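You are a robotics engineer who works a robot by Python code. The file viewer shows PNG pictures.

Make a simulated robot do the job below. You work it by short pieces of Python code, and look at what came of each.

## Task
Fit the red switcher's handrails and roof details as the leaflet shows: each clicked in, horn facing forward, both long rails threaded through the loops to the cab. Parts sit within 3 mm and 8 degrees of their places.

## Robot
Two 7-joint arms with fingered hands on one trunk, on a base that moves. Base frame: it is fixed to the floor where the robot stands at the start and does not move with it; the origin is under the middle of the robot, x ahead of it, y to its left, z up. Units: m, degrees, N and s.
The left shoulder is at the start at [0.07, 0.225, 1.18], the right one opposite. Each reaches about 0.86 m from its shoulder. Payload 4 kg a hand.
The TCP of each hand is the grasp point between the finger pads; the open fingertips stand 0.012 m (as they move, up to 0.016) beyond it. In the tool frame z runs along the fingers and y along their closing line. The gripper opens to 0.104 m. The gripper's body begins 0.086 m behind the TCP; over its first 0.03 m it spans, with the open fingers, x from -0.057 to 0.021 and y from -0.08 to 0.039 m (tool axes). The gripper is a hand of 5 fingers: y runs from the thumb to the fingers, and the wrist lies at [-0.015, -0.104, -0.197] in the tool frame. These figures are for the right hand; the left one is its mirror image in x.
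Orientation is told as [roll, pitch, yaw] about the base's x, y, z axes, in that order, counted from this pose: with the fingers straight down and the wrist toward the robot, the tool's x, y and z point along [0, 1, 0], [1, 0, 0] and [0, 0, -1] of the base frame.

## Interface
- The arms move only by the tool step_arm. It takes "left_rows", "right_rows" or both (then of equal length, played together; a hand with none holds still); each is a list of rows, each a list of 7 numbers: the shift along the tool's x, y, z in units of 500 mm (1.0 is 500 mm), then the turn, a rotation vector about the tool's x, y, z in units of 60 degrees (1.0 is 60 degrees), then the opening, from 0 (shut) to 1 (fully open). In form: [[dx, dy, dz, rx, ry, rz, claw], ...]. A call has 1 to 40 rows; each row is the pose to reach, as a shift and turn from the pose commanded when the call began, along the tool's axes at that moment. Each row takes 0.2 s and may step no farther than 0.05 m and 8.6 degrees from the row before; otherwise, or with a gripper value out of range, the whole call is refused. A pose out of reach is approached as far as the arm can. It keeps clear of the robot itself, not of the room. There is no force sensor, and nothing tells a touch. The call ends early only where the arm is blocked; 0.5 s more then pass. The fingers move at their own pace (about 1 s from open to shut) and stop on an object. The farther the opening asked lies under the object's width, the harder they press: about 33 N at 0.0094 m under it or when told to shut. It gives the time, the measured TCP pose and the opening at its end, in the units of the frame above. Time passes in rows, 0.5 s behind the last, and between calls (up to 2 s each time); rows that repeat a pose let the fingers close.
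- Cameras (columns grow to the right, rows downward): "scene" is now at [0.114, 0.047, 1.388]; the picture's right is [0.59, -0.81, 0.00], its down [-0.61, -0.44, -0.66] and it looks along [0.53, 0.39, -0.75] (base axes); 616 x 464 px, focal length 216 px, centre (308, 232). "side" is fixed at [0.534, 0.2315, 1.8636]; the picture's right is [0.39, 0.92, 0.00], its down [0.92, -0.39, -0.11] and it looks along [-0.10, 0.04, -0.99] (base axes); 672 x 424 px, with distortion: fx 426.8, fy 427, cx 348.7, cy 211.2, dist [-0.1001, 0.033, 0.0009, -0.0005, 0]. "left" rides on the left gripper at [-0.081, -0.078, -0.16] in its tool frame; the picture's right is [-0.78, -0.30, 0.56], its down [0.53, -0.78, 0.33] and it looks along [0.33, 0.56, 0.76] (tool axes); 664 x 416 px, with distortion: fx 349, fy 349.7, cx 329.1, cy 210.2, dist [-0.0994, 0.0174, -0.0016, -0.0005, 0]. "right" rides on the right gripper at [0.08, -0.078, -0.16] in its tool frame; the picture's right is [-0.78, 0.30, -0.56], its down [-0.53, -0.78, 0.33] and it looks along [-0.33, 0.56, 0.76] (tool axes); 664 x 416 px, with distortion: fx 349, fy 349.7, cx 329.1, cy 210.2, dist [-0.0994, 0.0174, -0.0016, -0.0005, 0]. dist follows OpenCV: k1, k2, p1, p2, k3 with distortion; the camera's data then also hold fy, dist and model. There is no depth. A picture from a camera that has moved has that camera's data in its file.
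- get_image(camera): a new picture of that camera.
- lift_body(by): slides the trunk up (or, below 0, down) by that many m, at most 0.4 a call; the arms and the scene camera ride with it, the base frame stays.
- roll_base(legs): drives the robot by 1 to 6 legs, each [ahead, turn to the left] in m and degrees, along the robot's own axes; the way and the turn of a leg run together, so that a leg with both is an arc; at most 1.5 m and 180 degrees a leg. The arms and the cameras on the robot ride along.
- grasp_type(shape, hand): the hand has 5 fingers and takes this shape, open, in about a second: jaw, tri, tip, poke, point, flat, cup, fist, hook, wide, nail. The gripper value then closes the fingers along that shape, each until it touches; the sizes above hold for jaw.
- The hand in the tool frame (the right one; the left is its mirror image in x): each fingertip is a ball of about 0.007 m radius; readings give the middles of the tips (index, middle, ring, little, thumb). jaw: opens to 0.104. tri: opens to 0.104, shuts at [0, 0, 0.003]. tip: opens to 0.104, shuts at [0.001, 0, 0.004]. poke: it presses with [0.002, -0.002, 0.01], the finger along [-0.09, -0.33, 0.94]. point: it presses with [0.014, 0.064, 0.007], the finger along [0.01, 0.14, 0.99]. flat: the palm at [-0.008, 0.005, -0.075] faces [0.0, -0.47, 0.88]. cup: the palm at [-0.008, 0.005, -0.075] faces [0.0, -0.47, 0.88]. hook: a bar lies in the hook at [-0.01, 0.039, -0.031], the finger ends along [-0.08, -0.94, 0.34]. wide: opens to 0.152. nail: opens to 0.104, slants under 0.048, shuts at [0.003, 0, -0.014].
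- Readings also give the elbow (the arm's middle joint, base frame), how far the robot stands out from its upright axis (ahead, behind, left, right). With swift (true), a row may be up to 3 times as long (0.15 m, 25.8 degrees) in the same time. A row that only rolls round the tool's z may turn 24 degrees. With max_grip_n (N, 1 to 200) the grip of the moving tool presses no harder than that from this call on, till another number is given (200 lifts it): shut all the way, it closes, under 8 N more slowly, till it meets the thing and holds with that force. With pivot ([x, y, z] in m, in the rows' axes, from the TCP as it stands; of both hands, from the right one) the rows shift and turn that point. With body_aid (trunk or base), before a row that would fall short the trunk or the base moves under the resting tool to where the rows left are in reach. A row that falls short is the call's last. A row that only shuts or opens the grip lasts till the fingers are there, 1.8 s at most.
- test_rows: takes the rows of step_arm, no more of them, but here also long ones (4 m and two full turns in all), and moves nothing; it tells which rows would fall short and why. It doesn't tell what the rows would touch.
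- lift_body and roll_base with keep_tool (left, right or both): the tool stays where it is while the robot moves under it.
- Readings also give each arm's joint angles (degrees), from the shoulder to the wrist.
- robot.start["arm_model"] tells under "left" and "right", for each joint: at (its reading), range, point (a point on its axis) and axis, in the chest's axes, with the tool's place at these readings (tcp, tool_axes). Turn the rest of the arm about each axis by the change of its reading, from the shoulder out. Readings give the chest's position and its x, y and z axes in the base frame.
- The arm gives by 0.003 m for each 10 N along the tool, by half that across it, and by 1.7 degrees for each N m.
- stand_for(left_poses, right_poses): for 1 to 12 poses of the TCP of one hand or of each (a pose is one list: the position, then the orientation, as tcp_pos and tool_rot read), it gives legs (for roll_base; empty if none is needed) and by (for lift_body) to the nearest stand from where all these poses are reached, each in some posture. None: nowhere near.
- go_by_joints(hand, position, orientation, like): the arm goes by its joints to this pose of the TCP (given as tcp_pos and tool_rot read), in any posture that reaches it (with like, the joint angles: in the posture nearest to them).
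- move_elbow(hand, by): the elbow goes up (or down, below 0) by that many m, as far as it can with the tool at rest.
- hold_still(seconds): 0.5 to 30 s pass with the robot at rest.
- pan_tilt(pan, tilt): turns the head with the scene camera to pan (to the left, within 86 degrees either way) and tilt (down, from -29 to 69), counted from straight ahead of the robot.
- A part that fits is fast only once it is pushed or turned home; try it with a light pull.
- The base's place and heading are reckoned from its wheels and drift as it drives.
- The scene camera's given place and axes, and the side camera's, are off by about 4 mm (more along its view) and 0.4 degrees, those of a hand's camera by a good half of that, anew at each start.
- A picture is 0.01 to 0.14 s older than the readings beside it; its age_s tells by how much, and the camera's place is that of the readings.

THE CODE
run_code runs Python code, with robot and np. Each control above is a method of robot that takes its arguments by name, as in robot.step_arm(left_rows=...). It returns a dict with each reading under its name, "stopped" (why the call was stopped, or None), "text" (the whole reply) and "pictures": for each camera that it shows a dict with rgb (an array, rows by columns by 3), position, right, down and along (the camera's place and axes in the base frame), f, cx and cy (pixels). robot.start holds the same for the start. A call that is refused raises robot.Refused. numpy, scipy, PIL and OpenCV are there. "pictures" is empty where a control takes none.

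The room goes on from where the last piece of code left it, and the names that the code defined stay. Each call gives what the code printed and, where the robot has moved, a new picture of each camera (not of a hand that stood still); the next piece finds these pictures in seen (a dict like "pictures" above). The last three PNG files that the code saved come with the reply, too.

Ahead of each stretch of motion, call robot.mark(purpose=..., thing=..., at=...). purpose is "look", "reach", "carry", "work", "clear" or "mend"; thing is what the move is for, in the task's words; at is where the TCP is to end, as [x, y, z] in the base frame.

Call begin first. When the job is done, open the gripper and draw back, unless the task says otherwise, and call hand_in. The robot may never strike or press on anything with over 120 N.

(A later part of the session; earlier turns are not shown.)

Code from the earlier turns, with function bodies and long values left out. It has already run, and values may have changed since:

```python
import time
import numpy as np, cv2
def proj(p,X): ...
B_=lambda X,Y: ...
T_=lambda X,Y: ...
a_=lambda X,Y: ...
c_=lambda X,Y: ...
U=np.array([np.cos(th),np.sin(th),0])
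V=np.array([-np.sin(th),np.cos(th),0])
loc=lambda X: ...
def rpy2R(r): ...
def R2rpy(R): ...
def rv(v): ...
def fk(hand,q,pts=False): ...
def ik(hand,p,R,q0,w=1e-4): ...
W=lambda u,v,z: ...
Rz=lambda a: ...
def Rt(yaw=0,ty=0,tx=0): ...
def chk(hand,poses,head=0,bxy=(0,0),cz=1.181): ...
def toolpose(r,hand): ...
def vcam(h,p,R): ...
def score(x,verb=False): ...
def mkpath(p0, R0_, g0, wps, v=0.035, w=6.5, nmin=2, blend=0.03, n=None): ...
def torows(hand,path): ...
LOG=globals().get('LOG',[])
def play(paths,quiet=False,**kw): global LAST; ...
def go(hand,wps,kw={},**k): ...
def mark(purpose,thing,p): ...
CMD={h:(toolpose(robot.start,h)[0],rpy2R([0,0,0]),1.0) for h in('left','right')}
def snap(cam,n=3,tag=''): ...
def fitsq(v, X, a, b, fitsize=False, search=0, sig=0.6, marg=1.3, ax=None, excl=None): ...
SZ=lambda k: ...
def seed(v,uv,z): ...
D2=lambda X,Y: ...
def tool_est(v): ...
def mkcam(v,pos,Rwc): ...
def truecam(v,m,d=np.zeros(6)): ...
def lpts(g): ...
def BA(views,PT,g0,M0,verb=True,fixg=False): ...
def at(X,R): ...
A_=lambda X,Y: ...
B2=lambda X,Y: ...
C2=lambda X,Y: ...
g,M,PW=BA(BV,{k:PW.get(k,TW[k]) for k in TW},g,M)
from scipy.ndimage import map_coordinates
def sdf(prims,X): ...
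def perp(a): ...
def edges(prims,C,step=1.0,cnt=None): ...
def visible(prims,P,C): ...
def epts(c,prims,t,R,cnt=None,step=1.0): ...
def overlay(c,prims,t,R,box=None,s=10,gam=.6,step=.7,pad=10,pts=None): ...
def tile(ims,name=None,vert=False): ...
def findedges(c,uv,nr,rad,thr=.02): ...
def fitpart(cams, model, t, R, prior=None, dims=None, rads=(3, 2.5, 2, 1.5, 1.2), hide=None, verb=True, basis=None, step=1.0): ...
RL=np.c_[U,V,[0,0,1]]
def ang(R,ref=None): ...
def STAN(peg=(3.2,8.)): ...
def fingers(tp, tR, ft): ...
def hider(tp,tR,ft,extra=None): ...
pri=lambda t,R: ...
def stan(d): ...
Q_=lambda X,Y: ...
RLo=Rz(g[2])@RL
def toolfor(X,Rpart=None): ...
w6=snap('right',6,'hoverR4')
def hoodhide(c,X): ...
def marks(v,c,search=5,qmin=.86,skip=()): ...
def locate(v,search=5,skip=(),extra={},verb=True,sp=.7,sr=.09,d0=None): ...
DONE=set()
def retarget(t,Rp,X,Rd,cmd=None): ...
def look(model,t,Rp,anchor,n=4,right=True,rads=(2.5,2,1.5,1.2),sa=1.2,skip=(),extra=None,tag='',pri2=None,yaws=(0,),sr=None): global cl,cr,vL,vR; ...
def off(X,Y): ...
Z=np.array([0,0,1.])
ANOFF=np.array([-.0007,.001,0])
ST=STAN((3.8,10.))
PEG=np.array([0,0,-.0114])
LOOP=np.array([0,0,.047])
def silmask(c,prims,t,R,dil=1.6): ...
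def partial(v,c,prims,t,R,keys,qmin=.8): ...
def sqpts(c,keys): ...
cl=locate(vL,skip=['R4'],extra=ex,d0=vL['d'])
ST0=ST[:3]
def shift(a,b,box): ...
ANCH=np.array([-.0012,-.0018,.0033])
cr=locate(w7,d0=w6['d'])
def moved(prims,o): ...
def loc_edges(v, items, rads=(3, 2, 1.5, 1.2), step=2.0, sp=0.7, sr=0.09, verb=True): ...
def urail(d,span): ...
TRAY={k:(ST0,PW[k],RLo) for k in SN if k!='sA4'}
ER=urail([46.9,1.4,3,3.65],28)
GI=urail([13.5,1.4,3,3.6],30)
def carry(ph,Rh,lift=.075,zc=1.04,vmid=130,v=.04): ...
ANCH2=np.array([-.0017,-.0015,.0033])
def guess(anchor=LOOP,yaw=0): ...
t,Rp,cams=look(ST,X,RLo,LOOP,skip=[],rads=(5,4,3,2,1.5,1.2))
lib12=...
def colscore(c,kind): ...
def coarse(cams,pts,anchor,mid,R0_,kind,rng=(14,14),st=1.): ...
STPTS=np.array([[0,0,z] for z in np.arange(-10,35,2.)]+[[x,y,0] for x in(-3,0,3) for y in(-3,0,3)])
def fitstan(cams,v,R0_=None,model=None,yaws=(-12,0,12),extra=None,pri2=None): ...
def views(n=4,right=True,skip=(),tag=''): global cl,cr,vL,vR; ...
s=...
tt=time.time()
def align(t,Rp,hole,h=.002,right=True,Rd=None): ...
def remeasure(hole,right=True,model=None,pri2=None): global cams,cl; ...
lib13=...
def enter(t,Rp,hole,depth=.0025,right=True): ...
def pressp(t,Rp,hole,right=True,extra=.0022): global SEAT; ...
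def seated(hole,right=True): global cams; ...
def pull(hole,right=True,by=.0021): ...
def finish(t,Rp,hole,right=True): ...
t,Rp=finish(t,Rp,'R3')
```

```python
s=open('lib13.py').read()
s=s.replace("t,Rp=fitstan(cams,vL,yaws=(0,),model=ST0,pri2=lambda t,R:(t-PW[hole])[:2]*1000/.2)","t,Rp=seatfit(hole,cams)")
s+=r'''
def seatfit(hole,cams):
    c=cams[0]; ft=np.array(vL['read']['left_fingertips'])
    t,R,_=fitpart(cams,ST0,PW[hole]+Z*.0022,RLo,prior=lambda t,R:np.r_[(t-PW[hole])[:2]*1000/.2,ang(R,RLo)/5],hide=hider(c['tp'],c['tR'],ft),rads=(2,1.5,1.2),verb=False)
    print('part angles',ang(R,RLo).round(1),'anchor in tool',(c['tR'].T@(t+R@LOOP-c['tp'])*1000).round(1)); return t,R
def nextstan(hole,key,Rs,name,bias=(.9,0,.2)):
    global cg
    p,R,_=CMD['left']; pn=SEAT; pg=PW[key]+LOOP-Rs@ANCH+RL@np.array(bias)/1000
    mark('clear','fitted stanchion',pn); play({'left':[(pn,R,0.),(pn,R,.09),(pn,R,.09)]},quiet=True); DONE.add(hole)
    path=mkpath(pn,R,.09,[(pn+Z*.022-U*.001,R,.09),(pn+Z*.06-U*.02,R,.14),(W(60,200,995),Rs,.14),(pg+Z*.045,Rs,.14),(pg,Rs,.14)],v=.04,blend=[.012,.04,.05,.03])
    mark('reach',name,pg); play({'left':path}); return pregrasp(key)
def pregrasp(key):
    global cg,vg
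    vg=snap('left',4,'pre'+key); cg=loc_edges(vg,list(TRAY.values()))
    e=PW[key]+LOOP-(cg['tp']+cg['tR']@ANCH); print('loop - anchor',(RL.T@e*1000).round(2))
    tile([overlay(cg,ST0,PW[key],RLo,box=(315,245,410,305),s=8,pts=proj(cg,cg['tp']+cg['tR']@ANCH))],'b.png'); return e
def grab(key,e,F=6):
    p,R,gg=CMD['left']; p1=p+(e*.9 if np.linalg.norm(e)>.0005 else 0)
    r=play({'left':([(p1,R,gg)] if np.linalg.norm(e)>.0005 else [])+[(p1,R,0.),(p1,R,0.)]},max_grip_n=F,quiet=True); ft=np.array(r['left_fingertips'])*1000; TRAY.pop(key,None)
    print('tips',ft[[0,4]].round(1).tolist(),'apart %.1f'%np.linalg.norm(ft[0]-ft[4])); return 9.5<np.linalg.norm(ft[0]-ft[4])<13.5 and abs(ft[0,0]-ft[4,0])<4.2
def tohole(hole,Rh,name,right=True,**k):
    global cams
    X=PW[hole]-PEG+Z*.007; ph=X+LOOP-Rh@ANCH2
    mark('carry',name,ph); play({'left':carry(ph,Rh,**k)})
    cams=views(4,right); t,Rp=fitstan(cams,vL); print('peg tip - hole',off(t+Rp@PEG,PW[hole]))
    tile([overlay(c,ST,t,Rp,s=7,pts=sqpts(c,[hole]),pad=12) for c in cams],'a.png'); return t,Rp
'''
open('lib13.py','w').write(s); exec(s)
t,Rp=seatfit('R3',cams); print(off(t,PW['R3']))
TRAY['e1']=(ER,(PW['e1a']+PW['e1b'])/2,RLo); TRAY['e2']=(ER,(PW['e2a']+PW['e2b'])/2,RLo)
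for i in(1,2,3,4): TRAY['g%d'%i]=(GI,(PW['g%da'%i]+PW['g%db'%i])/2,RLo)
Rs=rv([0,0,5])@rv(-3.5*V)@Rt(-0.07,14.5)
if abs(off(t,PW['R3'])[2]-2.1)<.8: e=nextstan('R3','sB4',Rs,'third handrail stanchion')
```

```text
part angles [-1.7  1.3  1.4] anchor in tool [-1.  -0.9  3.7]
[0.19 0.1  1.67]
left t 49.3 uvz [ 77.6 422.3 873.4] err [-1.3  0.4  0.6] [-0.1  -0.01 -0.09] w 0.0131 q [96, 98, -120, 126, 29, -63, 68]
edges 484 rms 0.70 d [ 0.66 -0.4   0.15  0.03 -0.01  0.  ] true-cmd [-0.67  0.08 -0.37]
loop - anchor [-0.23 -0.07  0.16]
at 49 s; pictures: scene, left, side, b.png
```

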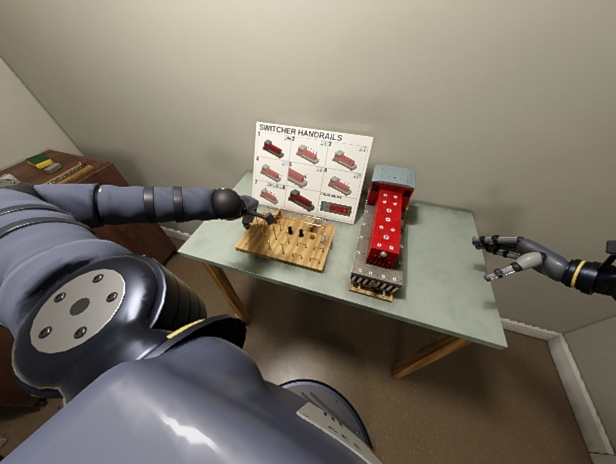

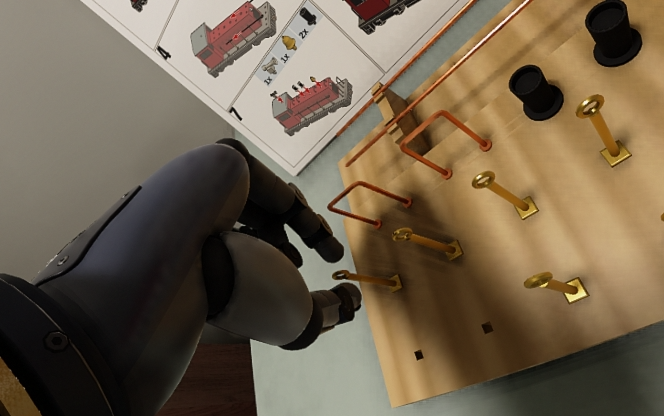

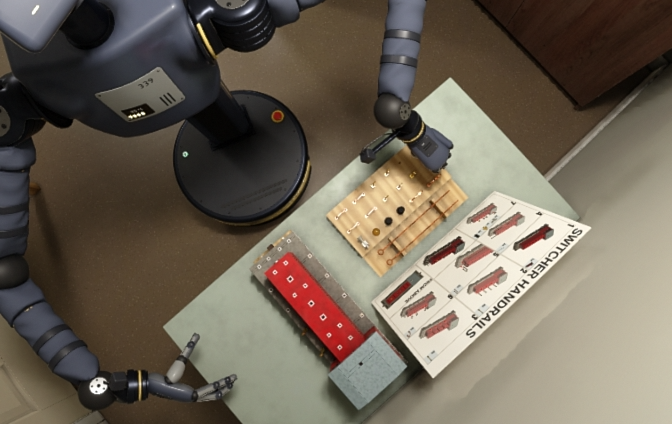

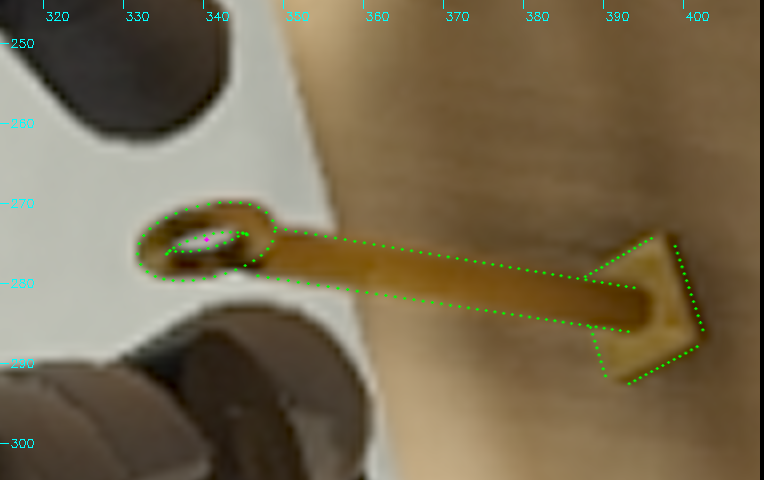

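```python
if grab('sB4',e):
    t,Rp=tohole('R2',rv([0,0,2.5])@Rs,'third stanchion to its right-hand hole')
```

```text
tips [[-1.6, 1.5, 3.3], [0.6, -10.2, 2.8]] apart 11.9
left t 55.8 uvz [122.3 -56.6 948.7] err [-0.   0.2  0.4] [-0.09 -0.11  0.01] w 0.0001 q [96, 10, -106, 86, 60, -96, 98]
left marks ['R1', 'G4b', 'B'] rms 0.06 d [ 0.68 -1.36 -0.53  0.01  0.   -0.1 ] true-cmd [-0.6  -0.64 -0.51] [-0.1  -0.06 -0.06]
yaw tries [(93.03, np.float64(1.9)), (93.16, np.float64(1.9)), (93.26, np.float64(2.1))]
part angles [1.5 1.  2.1] anchor in tool [-2.9 -1.3  3. ] tips [[-2.0, 3.6, 4.3], [-1.2, -6.9, 3.0], [9.2, -1.2, -59.4]]
peg tip - hole [-1.3  -0.26  6.55]
at 56 s; pictures: scene, left, side, a.png
```

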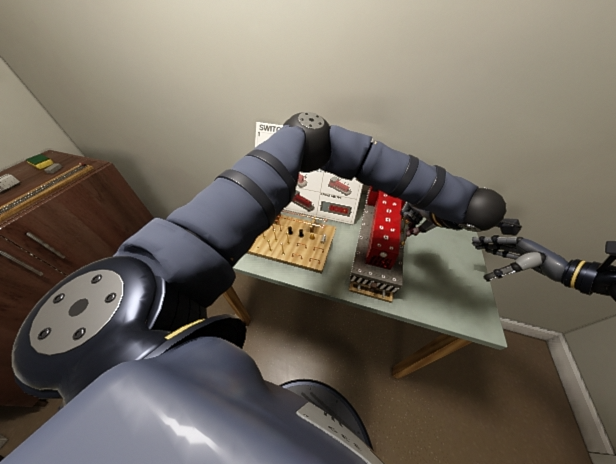

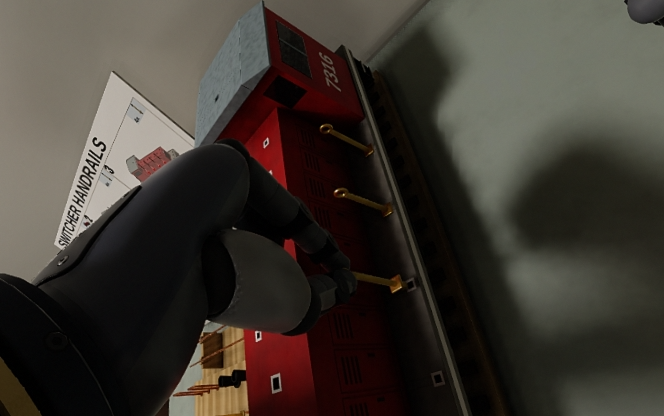

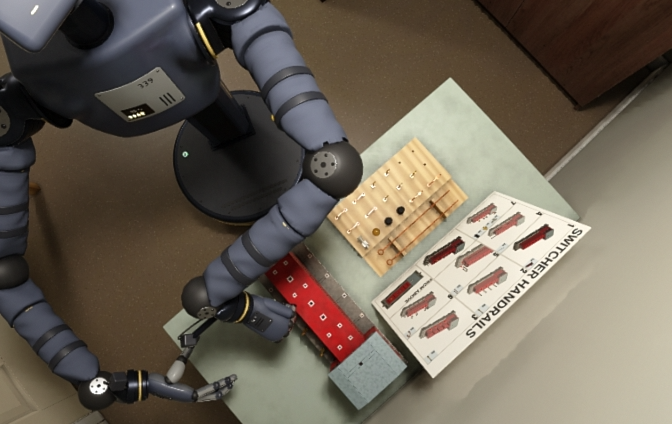

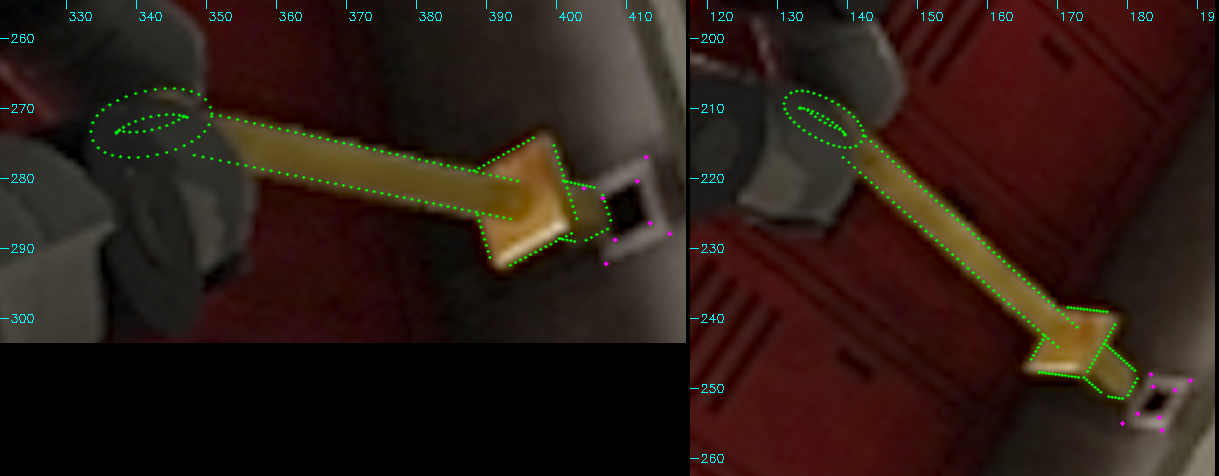

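```python
def place(t,Rp,hole,right=True):
    t,Rp=align(t,Rp,hole,right=right); e=off(t+Rp@PEG,PW[hole]); a=ang(Rp,RLo)
    if np.abs(e[:2]).max()<1.8 and np.abs(a[:2]).max()<3 and abs(a[2])<6 and e[2]>.3: t,Rp=finish(t,Rp,hole,right)
    else: print('NOT ALIGNED')
    return t,Rp
t,Rp=place(t,Rp,'R2')
```

```text
left t 56.7 uvz [122.6 -56.4 942.5] err [-0.  -1.4 -1.3] [ 0.03  0.03 -0.21] w 0.0001 q [96, 12, -107, 89, 58, -94, 99]
left marks ['R1', 'G2a', 'G4b', 'B'] rms 0.06 d [-1.18 -1.07  0.19  0.   -0.01 -0.03] true-cmd [-1.65 -0.9  -0.69] [ 0.04  0.04 -0.23]
yaw tries [(92.63, np.float64(1.9))]
part angles [0.4 0.3 1.9] anchor in tool [-2.6 -0.9  3.7] tips [[-2.0, 3.6, 4.3], [-1.2, -6.9, 3.0], [9.2, -1.2, -59.4]]
yaw tries [(92.86, np.float64(1.5)), (92.69, np.float64(2.1))]
part angles [0.3 0.3 1.5] anchor in tool [-2.6 -0.9  3.7] tips [[-2.0, 3.6, 4.3], [-1.2, -6.9, 3.0], [9.2, -1.2, -59.4]]
peg tip - hole [-0.97  0.49  1.24] plate [-0.91  0.43 12.64]
left marks ['R1', 'G2a', 'G4b', 'B'] rms 0.05 d [-0.68 -1.12  0.33  0.02  0.01 -0.06] true-cmd [-0.44 -1.27  1.25] [ 0.06  0.02 -0.15]
yaw tries [(106.02, np.float64(-5.3))]
part angles [-0.4  3.2 -5.3] anchor in tool [-1.5 -0.6  2.9] tips [[-2.0, 3.6, 4.3], [0.9, -7.2, 0.5], [9.2, -1.2, -59.4]]
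yaw tries [(106.16, np.float64(-6.2)), (106.2, np.float64(-4.9))]
part angles [-0.   3.1 -4.9] anchor in tool [-1.6 -0.7  2.9] tips [[-2.0, 3.6, 4.3], [0.9, -7.2, 0.5], [9.2, -1.2, -59.4]]
peg tip - hole [-1.47  0.2   0.49] plate [-0.86  0.18 11.87]
entered False
at 58 s; pictures: scene, left, side, a.png
```

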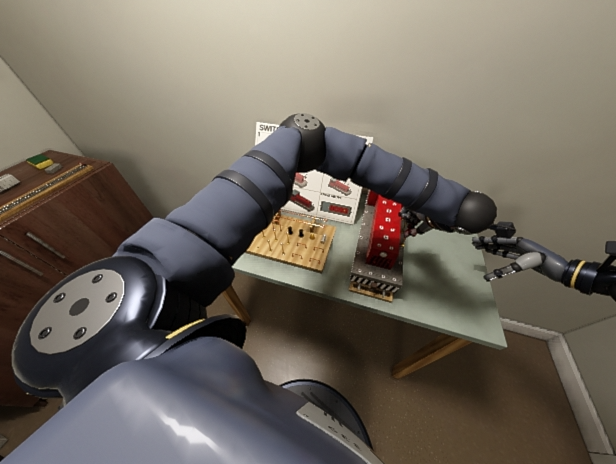

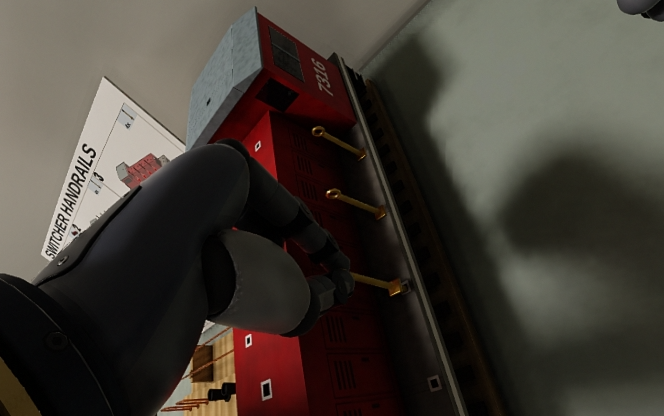

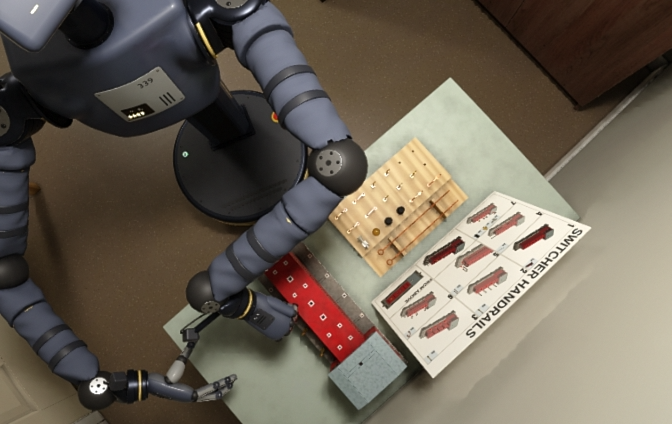

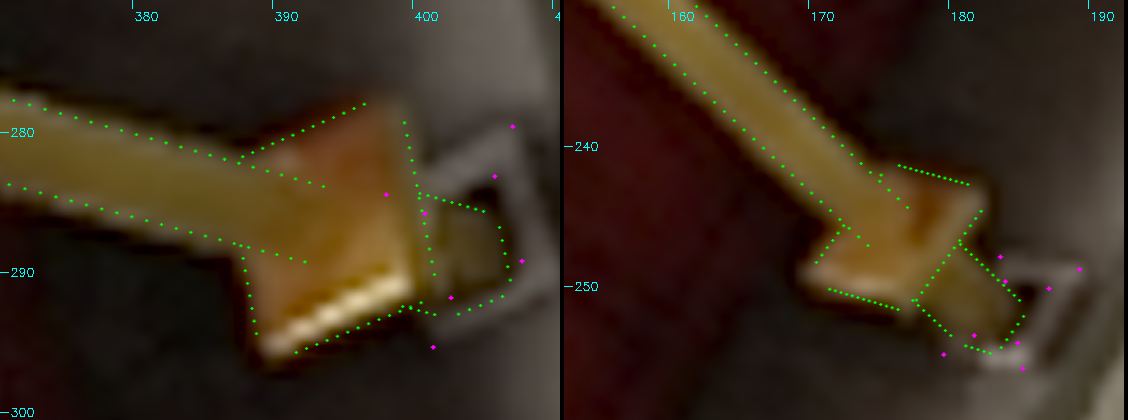

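```python
p,R,_=CMD['left']; mark('mend','third stanchion, peg on the rim',p+Z*.0055)
play({'left':[(p+Z*.003,R,0.),(p+Z*.0055,R,0.)]})
t,Rp=remeasure('R2')
print([ (l[1]['time_s'],l[1]['chest position']) for l in LOG[-5:]])
```

```text
left t 58.2 uvz [124.4 -55.1 944.7] err [ 0.8  0.4 -0.8] [ 0.02  0.13 -0.11] w 0.0001 q [96, 12, -106, 88, 58, -94, 99]
left marks ['R1', 'G2a', 'G4b', 'B'] rms 0.05 d [-0.19 -1.11  0.23  0.02  0.02 -0.11] true-cmd [-0.72 -0.72 -0.95] [ 0.02  0.12 -0.2 ]
yaw tries [(108.09, np.float64(-5.5))]
part angles [ 0.   1.9 -5.5] anchor in tool [-2.3 -1.   3.4] tips [[-2.0, 3.6, 4.3], [0.8, -6.3, 3.1], [9.2, -1.2, -59.4]]
yaw tries [(108.09, np.float64(-5.5)), (108.14, np.float64(-5.6))]
part angles [ 0.   1.9 -5.6] anchor in tool [-2.3 -1.   3.4] tips [[-2.0, 3.6, 4.3], [0.8, -6.3, 3.1], [9.2, -1.2, -59.4]]
peg tip - hole [-0.8   0.19  3.09] plate [-0.43  0.16 14.49]
[(50.6, [0.0001, 0.0007, 1.1793]), (55.8, [0.0003, 0.0005, 1.181]), (56.7, [0.0003, 0.0004, 1.181]), (57.6, [-0.0001, 0.0004, 1.1811]), (58.2, [0.0002, 0.0004, 1.181])]
at 58 s; pictures: scene, left, side, a.png
```

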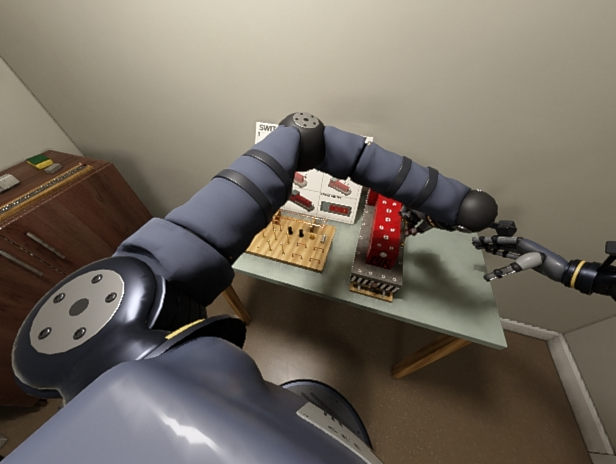

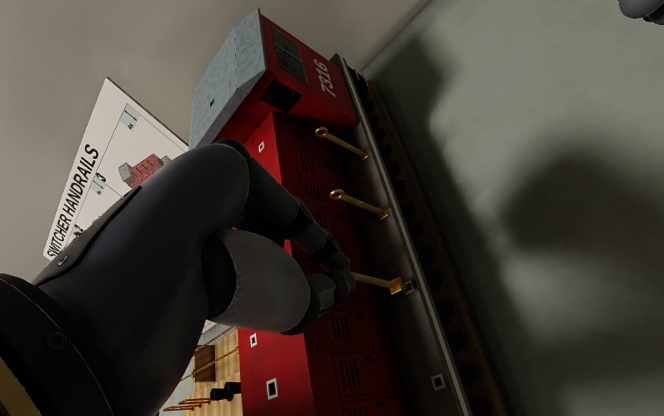

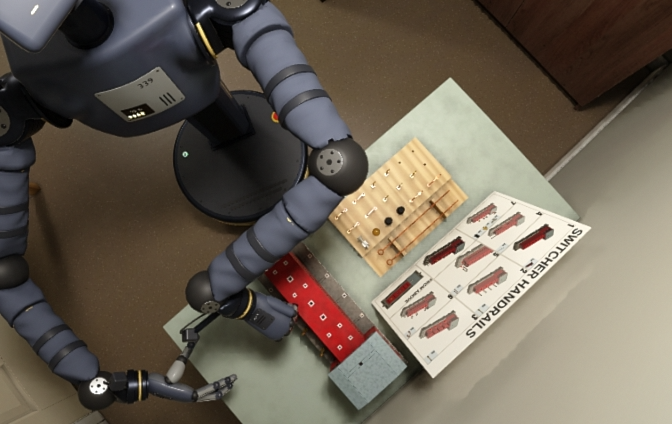

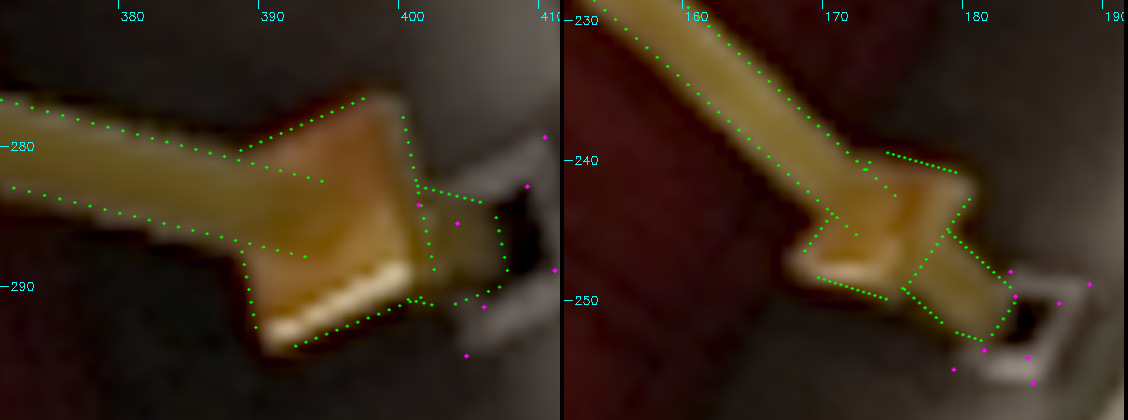

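```python
s=open('lib13.py').read().replace("play({'left':[(p1,R,0.),(p1+Z*dz*.45,R,0.),(p1+Z*dz,R,0.)]},quiet=True)","play({'left':[(p1,R,0.),(p1+Z*dz*.12,R,0.),(p1+Z*dz*.4,R,0.),(p1+Z*dz*.7,R,0.),(p1+Z*dz,R,0.)]},quiet=True)")
s+=r'''
def align(t,Rp,hole,h=.003,right=True,Rd=None):
    X=PW[hole]-PEG+Z*h; tg=retarget(t,Rp,X,RLo if Rd is None else Rd); dz=(CMD['left'][0]-tg[0])[2]
    path=mkpath(*CMD['left'],[(tg[0]+Z*max(0,min(dz*.7,.003)),tg[1],0.)],v=.007,w=3,nmin=1)+[tg]
    play({'left':path},quiet=True); return remeasure(hole,right)
'''
open('lib13.py','w').write(s); exec(s)
t,Rp=place(t,Rp,'R2')
```

```text
left marks ['R1', 'G3b', 'G4b', 'B'] rms 0.05 d [-0.37 -0.19  0.44  0.01  0.   -0.04] true-cmd [-1.14 -1.05 -0.06] [ 0.12  0.17 -0.19]
yaw tries [(100.0, np.float64(-0.1))]
part angles [-0.2 -0.9 -0.1] anchor in tool [-2.  -0.8  3.6] tips [[-2.0, 3.6, 4.3], [0.8, -6.3, 3.1], [9.2, -1.2, -59.4]]
  partial R2 0.69 0.82 [ 0.05 -0.12]
left marks ['R1', 'G3b', 'G4b', 'B', 'R2'] rms 0.05 d [-0.39 -0.18  0.43  0.02  0.   -0.05] true-cmd [-1.15 -1.04 -0.07] [ 0.12  0.17 -0.19]
yaw tries [(100.02, np.float64(0.1)), (100.08, np.float64(-0.1))]
part angles [-0.2 -0.9 -0.1] anchor in tool [-1.9 -0.8  3.6] tips [[-2.0, 3.6, 4.3], [0.8, -6.3, 3.1], [9.2, -1.2, -59.4]]
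peg tip - hole [ 0.46 -0.03  3.78] plate [ 0.29  0.02 15.18]
left marks ['R1', 'G3b', 'G4b', 'B'] rms 0.06 d [ 0.   -1.24 -0.28  0.01 -0.05 -0.01] true-cmd [-0.97 -1.13  0.07] [ 0.17  0.14 -0.24]
yaw tries [(89.91, np.float64(9.7))]
part angles [ 0.3 -0.2  9.7] anchor in tool [-2.1  0.1  3.6] tips [[-1.3, 4.8, 3.9], [-0.9, -5.9, 2.8], [9.2, -1.2, -59.4]]
yaw tries [(89.91, np.float64(9.7)), (89.76, np.float64(9.5))]
part angles [ 0.3 -0.2  9.7] anchor in tool [-2.1  0.1  3.6] tips [[-1.3, 4.8, 3.9], [-0.9, -5.9, 2.8], [9.2, -1.2, -59.4]]
peg tip - hole [ 0.32  0.4  -2.29] plate [0.29 0.34 9.11]
entered True
PRESSED
left marks ['R1', 'G4b', 'B'] rms 0.05 d [-0.   -1.   -0.05 -0.    0.06 -0.08] true-cmd [-1.1  -1.87  2.51] [ 0.17 -0.11 -0.17]
part angles [ 0.7 -0.2  2.5] anchor in tool [-1.7  0.3  2.2]
plate [ 0.08 -0.03  1.76]
PULLED
left marks ['R1', 'G4b', 'B'] rms 0.04 d [-0.34 -1.19 -0.26  0.01 -0.   -0.03] true-cmd [-0.81 -0.97 -2.03] [ 0.3   0.26 -0.19]
part angles [0.1 0.2 3.6] anchor in tool [-2.4  0.1  3.7]
plate [ 0.01 -0.05  1.87]
at 62 s; pictures: scene, left, side, a.png
```

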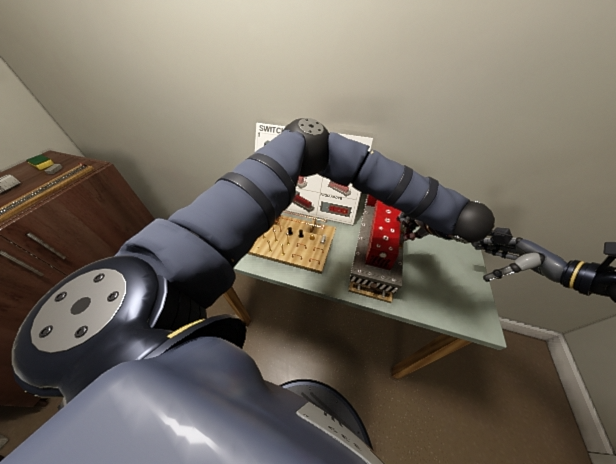

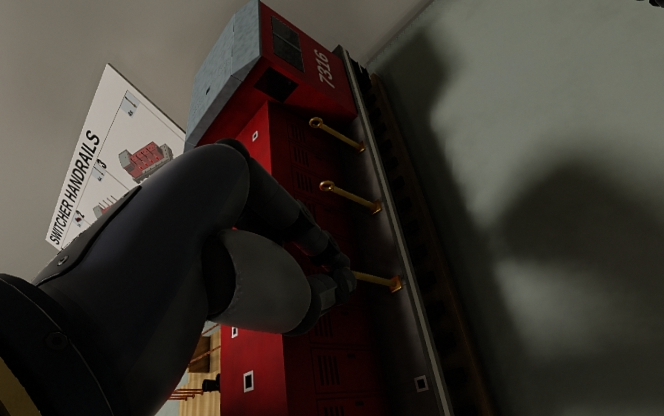

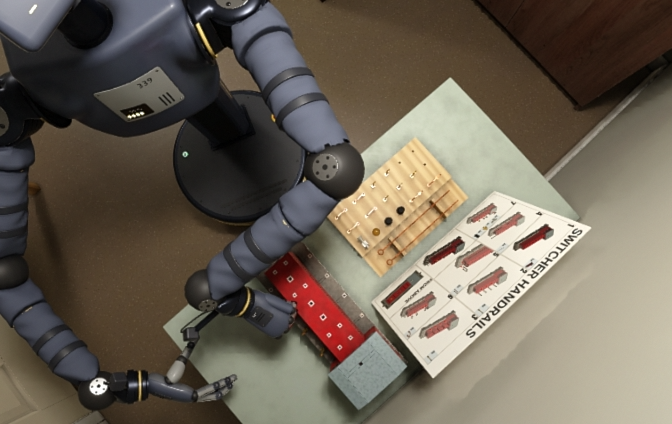

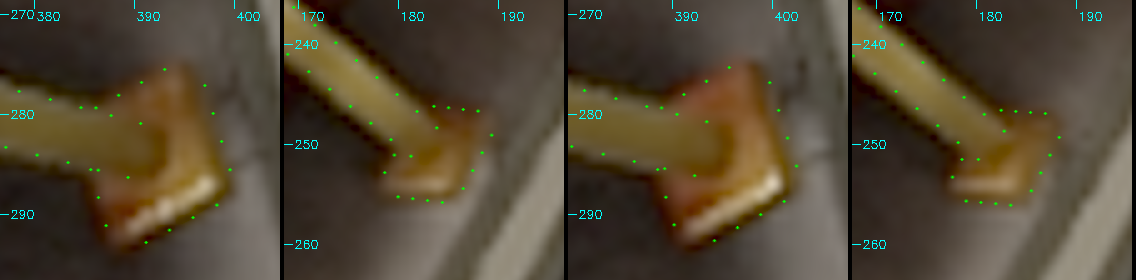

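```python
e=nextstan('R2','sB3',Rs,'fourth handrail stanchion')
if np.linalg.norm(e)<.002 and grab('sB3',e):
    t,Rp=tohole('R1',rv([0,0,1])@Rs,'fourth stanchion to its right-hand hole')
```

```text
left t 68.3 uvz [ 78.6 376.2 872.3] err [-0.2 -0.8 -0.5] [0.1  0.01 0.03] w 0.0141 q [95, 91, -121, 128, 28, -70, 76]
edges 491 rms 0.70 d [ 0.41  0.17 -0.32 -0.05 -0.04 -0.01] true-cmd [-0.6   0.05 -0.57]
loop - anchor [-0.3  -0.05  0.37]
tips [[-2.2, 3.3, 4.2], [0.4, -6.6, 3.0]] apart 10.3
left t 74.4 uvz [ 61.8 -57.2 946.8] err [-0.5 -0.4 -1.5] [-0.01  0.1   0.02] w 0.0 q [103, 8, -112, 96, 68, -96, 109]
left marks ['G1a', 'G3b', 'G4a', 'G4b', 'E1', 'E2', 'E3', 'E4'] rms 0.06 d [ 0.22 -1.21  0.49  0.09  0.   -0.03] true-cmd [-0.97 -1.31 -1.2 ] [0.04 0.13 0.01]
yaw tries [(102.84, np.float64(0.8)), (102.98, np.float64(1.2)), (102.89, np.float64(1.2))]
part angles [2.5 1.  1.2] anchor in tool [-3.  -0.8  3.3] tips [[-2.2, 3.3, 4.2], [-0.8, -7.5, 3.0], [8.2, -2.4, -58.2]]
peg tip - hole [-1.24  0.04  5.54]
at 74 s; pictures: scene, left, side, b.png, a.png
```

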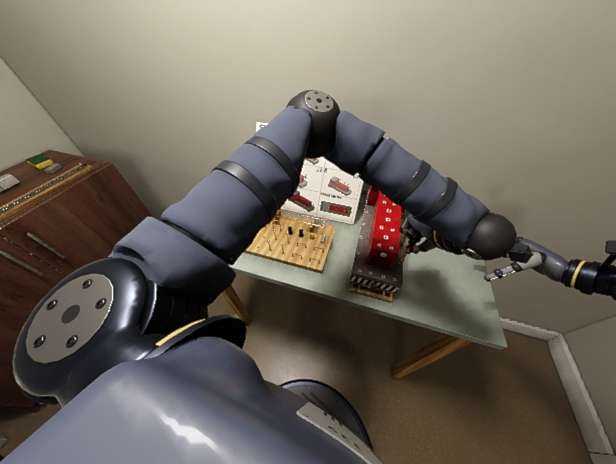

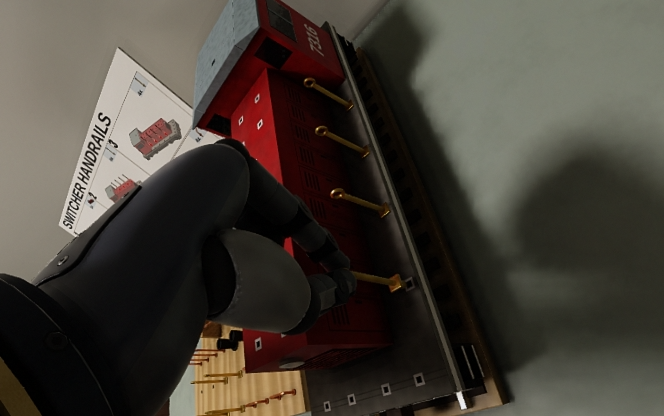

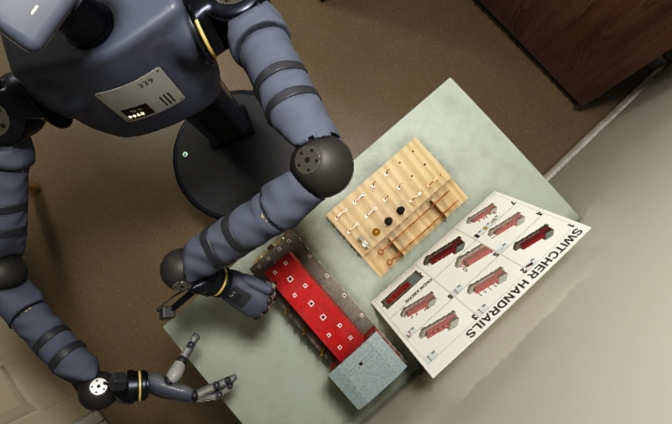

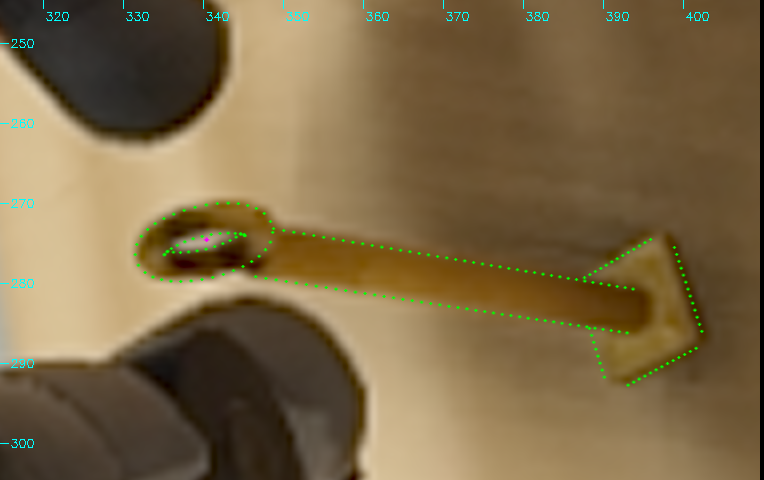

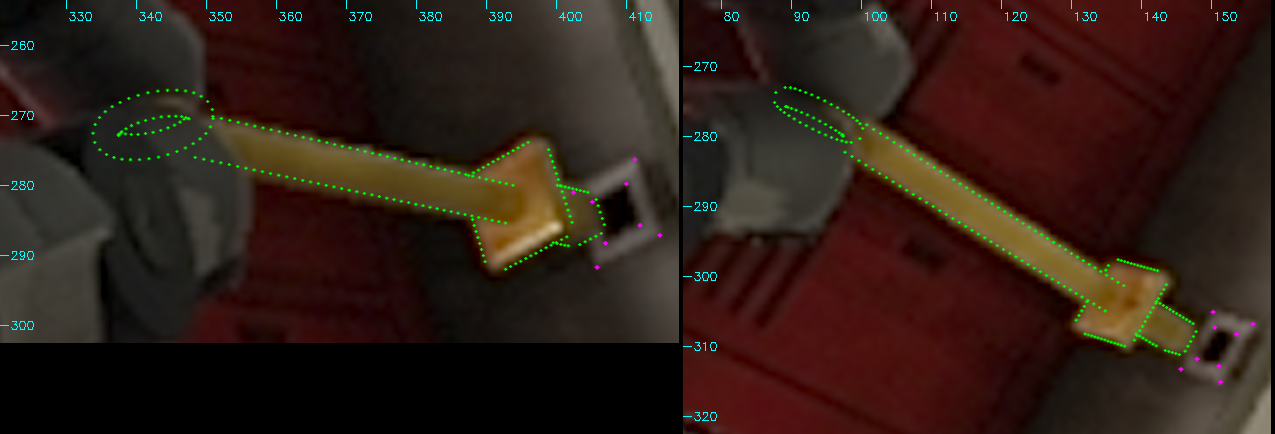

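```python
ANOFF=np.array([-.0015,.0007,-.00025])
t1,R1=fitstan(cams[:1],vL,yaws=(0,)); print('one camera - two',off(t1+R1@PEG,t+Rp@PEG))
t,Rp=place(t,Rp,'R1')
```

```text
yaw tries [(42.14, np.float64(1.9))]
part angles [ 3.4 -0.6  1.9] anchor in tool [-3.5 -1.8  3.6] tips [[-2.2, 3.3, 4.2], [-0.8, -7.5, 3.0], [8.2, -2.4, -58.2]]
one camera - two [ 0.76  0.44 -0.37]
left marks ['G1a', 'G3b', 'G4a', 'G4b', 'E2', 'E3', 'E4'] rms 0.05 d [-0.09 -0.89  0.26  0.01  0.08 -0.06] true-cmd [-0.85 -1.24 -0.67] [-0.04  0.2   0.06]
yaw tries [(112.75, np.float64(0.1))]
part angles [-0.8  0.3  0.1] anchor in tool [-2.3 -0.5  3.5] tips [[-2.2, 3.3, 4.2], [0.4, -6.8, 3.1], [8.2, -2.4, -58.2]]
  partial R1 0.61 0.81 [ 0.15 -0.06]
left marks ['G1a', 'G3b', 'G4a', 'G4b', 'E2', 'E3', 'E4', 'R1'] rms 0.05 d [-0.1  -0.87  0.24  0.01  0.08 -0.06] true-cmd [-0.85 -1.22 -0.68] [-0.04  0.19  0.06]
yaw tries [(112.48, np.float64(0.2)), (112.6, np.float64(0.2))]
part angles [-0.8  0.3  0.2] anchor in tool [-2.3 -0.5  3.5] tips [[-2.2, 3.3, 4.2], [0.4, -6.8, 3.1], [8.2, -2.4, -58.2]]
peg tip - hole [0.18 0.04 3.51] plate [ 0.24  0.19 14.91]
left marks ['G1a', 'G3b', 'G4b', 'E2', 'E3', 'E4'] rms 0.06 d [ 0.65 -0.18 -0.18  0.01  0.09 -0.06] true-cmd [-1.11 -0.49 -0.61] [-0.02  0.23  0.15]
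yaw tries [(102.19, np.float64(-1.1))]
part angles [-0.7 -0.3 -1.1] anchor in tool [-2.6 -0.6  3.4] tips [[-2.2, 3.3, 4.2], [0.4, -6.8, 3.1], [8.2, -2.4, -58.2]]
yaw tries [(101.89, np.float64(-1.1)), (101.9, np.float64(-1.0))]
part angles [-0.8 -0.2 -1. ] anchor in tool [-2.5 -0.6  3.4] tips [[-2.2, 3.3, 4.2], [0.4, -6.8, 3.1], [8.2, -2.4, -58.2]]
peg tip - hole [ 0.16  0.48 -2.37] plate [0.11 0.64 9.03]
entered True
PRESSED
left marks ['G1a', 'G3b', 'G4a', 'G4b', 'E2', 'E3', 'E4'] rms 0.05 d [-0.39 -0.34  0.23  0.01 -0.01 -0.  ] true-cmd [-1.31 -1.66  2.11] [-0.06  0.17  0.01]
part angles [0.3 0.4 0.4] anchor in tool [-1.5  0.2  1.7]
plate [0.1  0.06 2.44]
PULLED
left marks ['G1a', 'G3b', 'G4a', 'G4b', 'E2', 'E3', 'E4'] rms 0.05 d [ 0.35 -0.97 -0.82  0.01  0.04 -0.03] true-cmd [-1.75 -0.27 -0.25] [-0.01  0.2   0.03]
part angles [-0.9 -1.  -0.1] anchor in tool [-2.7 -0.6  5.6]
plate [0.24 0.08 2.23]
at 79 s; pictures: scene, left, side, a.png
```

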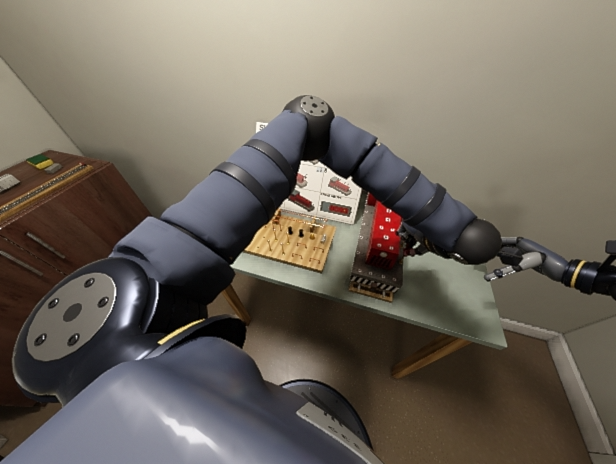

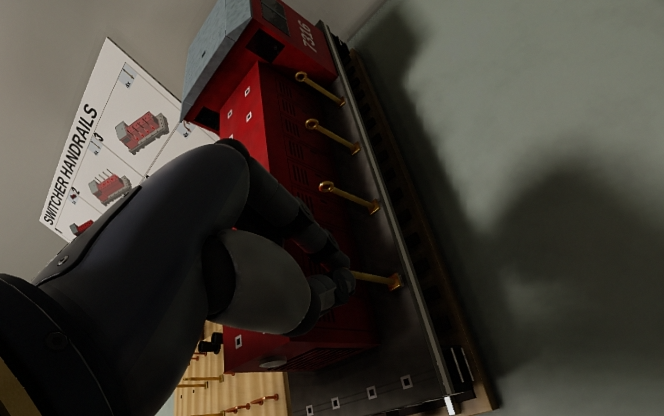

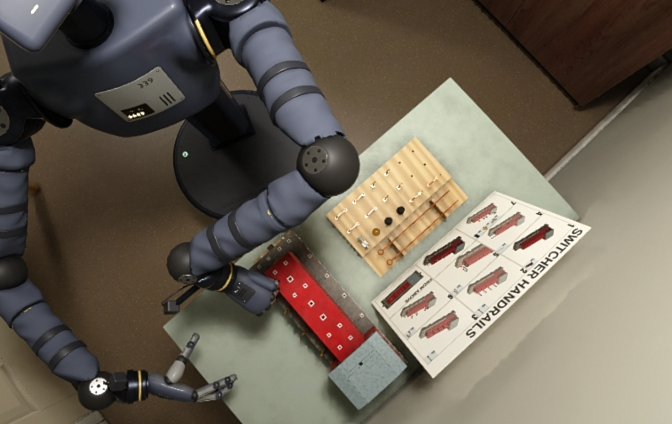

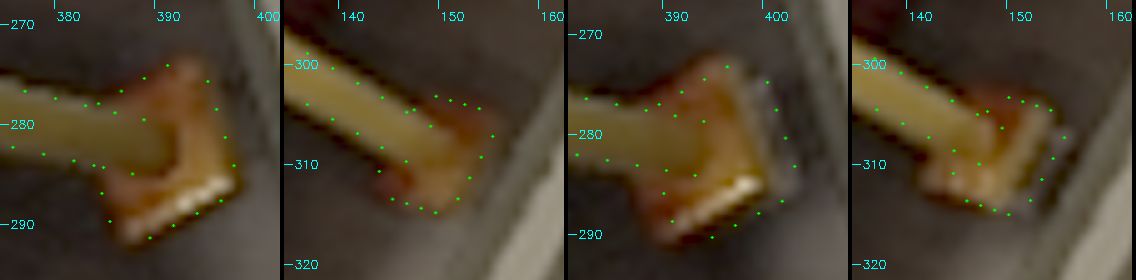

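```python
p,R,_=CMD['left']; mark('mend','fourth stanchion, freed by the pull',p+Z*.010)
play({'left':[(p+Z*z/1000,R,0.) for z in(3,7,10)]})
t,Rp=remeasure('R1')
```

```text
left t 79.9 uvz [ 61.1 -55.5 944.4] err [-1.2 -0.3 -0.4] [-0.05  0.27  0.02] w 0.0 q [102, 10, -112, 99, 65, -95, 111]
left marks ['G1a', 'G3b', 'G4a', 'G4b', 'E2', 'E3', 'E4'] rms 0.05 d [ 0.72 -0.54  0.44  0.04  0.01 -0.06] true-cmd [-0.74 -0.91 -0.58] [0.02 0.26 0.01]
yaw tries [(109.47, np.float64(-3.5))]
part angles [ 1.   5.2 -3.5] anchor in tool [-1.6 -0.4  2.7] tips [[-2.3, 5.1, 4.4], [0.7, -6.2, 2.3], [8.4, -2.4, -58.3]]
  partial R1 0.8 0.93 [ 0.03 -0.13]
left marks ['G1a', 'G3a', 'G3b', 'G4a', 'G4b', 'E2', 'E3', 'E4', 'R1'] rms 0.08 d [ 0.69 -0.48  0.38  0.04  0.01 -0.06] true-cmd [-0.75 -0.85 -0.64] [0.02 0.25 0.  ]
yaw tries [(109.55, np.float64(-3.6)), (109.52, np.float64(-3.5))]
part angles [ 0.9  5.2 -3.6] anchor in tool [-1.6 -0.4  2.7] tips [[-2.3, 5.1, 4.4], [0.7, -6.2, 2.3], [8.4, -2.4, -58.3]]
peg tip - hole [-4.85  1.81  3.79] plate [-3.82  1.59 15.14]
at 80 s; pictures: scene, left, side, a.png
```

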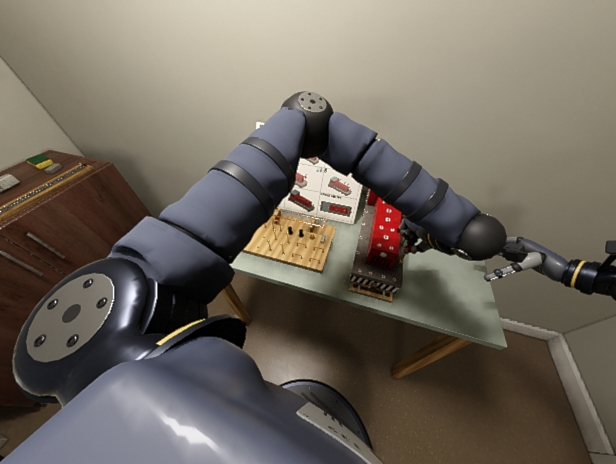

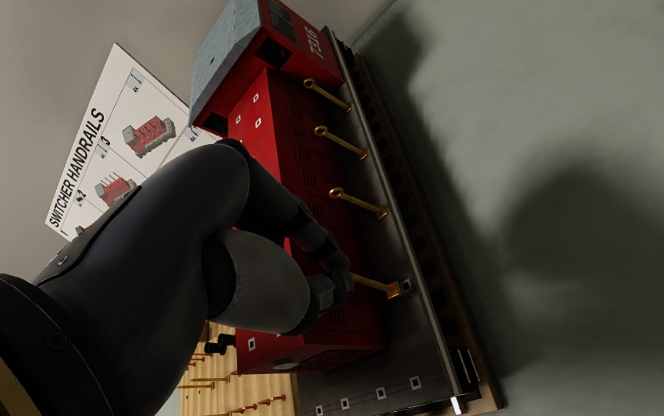

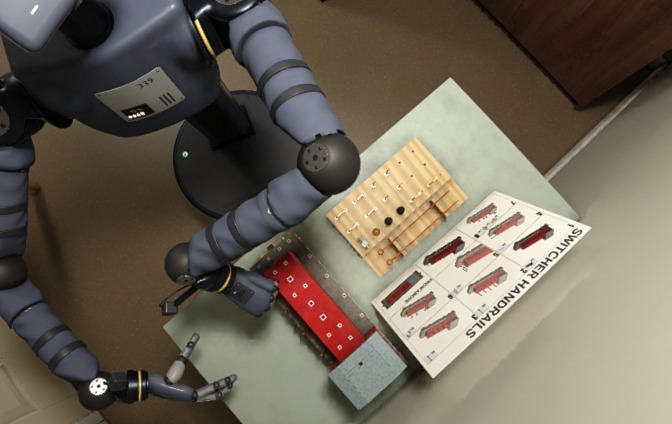

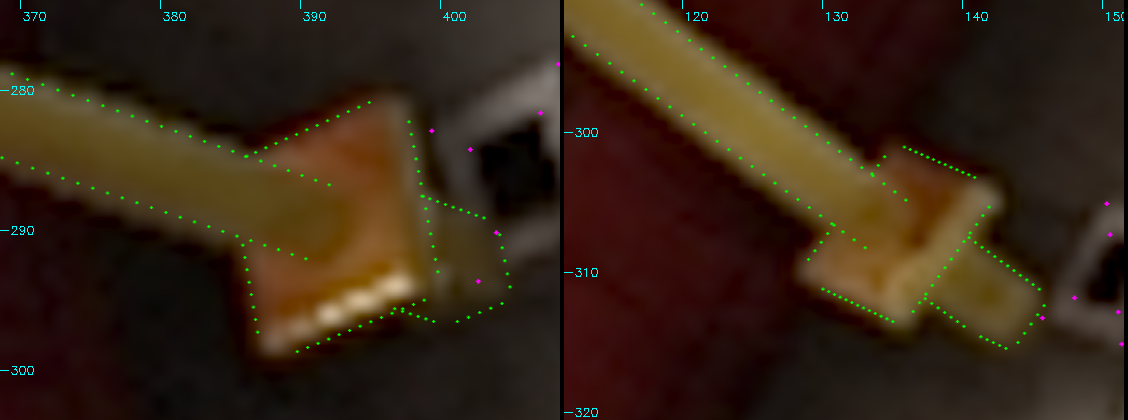

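```python
s=open('lib13.py').read().replace("extra=.0022","extra=.0032").replace("by=.0021","by=.0019"); open('lib13.py','w').write(s); exec(s)
t,Rp=place(t,Rp,'R1')
```

```text
left marks ['G3a', 'G3b', 'G4a', 'G4b', 'E2', 'E3', 'E4', 'S2'] rms 0.04 d [ 0.06 -0.52  0.33  0.02  0.05 -0.03] true-cmd [-0.73 -0.82 -0.22] [-0.16 -0.05 -0.15]
yaw tries [(107.37, np.float64(-0.0))]
part angles [-0.   1.6 -0. ] anchor in tool [-1.7 -0.2  3.2] tips [[-0.8, 5.0, 3.7], [0.4, -5.5, 2.2], [8.4, -2.4, -58.3]]
  partial R1 0.51 0.84 [ 0.18 -0.16]
left marks ['G3a', 'G3b', 'G4a', 'G4b', 'E2', 'E3', 'E4', 'S2', 'R1'] rms 0.05 d [ 0.04 -0.49  0.3   0.03  0.05 -0.04] true-cmd [-0.74 -0.78 -0.25] [-0.15 -0.06 -0.16]
yaw tries [(107.4, np.float64(-0.1)), (107.66, np.float64(-0.1))]
part angles [-0.   1.6 -0.1] anchor in tool [-1.7 -0.2  3.3] tips [[-0.8, 5.0, 3.7], [0.4, -5.5, 2.2], [8.4, -2.4, -58.3]]
peg tip - hole [-1.43  0.12  2.94] plate [-1.12  0.13 14.34]
left marks ['G1a', 'G3a', 'G3b', 'G4b', 'E3', 'E4'] rms 0.04 d [ 0.27 -0.39  0.32  0.02 -0.01 -0.06] true-cmd [-0.2  -0.84  0.66] [-0.12 -0.09 -0.17]
yaw tries [(103.61, np.float64(1.2))]
part angles [-0.4  1.4  1.2] anchor in tool [-1.4 -0.1  3.4] tips [[-0.8, 5.0, 3.7], [0.4, -5.5, 2.2], [8.4, -2.4, -58.3]]
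  partial R1 0.31 0.95 [-0.08 -0.08]
left marks ['G1a', 'G3a', 'G3b', 'G4b', 'E3', 'E4', 'R1'] rms 0.04 d [ 0.27 -0.39  0.32  0.02 -0.01 -0.06] true-cmd [-0.21 -0.84  0.65] [-0.12 -0.09 -0.17]
yaw tries [(103.66, np.float64(1.2)), (103.63, np.float64(1.2))]
part angles [-0.4  1.4  1.2] anchor in tool [-1.4 -0.1  3.4] tips [[-0.8, 5.0, 3.7], [0.4, -5.5, 2.2], [8.4, -2.4, -58.3]]
peg tip - hole [ 0.73 -0.15 -1.64] plate [ 1.01 -0.06  9.75]
entered True
PRESSED
left marks ['G1a', 'G3a', 'G3b', 'G4b', 'E2', 'E3', 'E4'] rms 0.05 d [ 0.1  -0.92  0.28  0.03  0.04 -0.07] true-cmd [-0.64 -1.39  4.02] [-0.22 -0.3   0.12]
part angles [ 1.2 -0.6  3. ] anchor in tool [-1.6 -0.2  1.6]
plate [ 0.14 -0.05  1.88]
PULLED
left marks ['G1a', 'G3a', 'G3b', 'G4a', 'G4b', 'E3', 'E4'] rms 0.04 d [-0.75 -0.14  0.04  0.01  0.   -0.05] true-cmd [-0.56 -0.82 -1.19] [-0.09 -0.07 -0.02]
part angles [ 1.2 -0.8  2.5] anchor in tool [-2.3 -0.7  3.4]
plate [0.26 0.13 1.74]
at 84 s; pictures: scene, left, side, a.png
```

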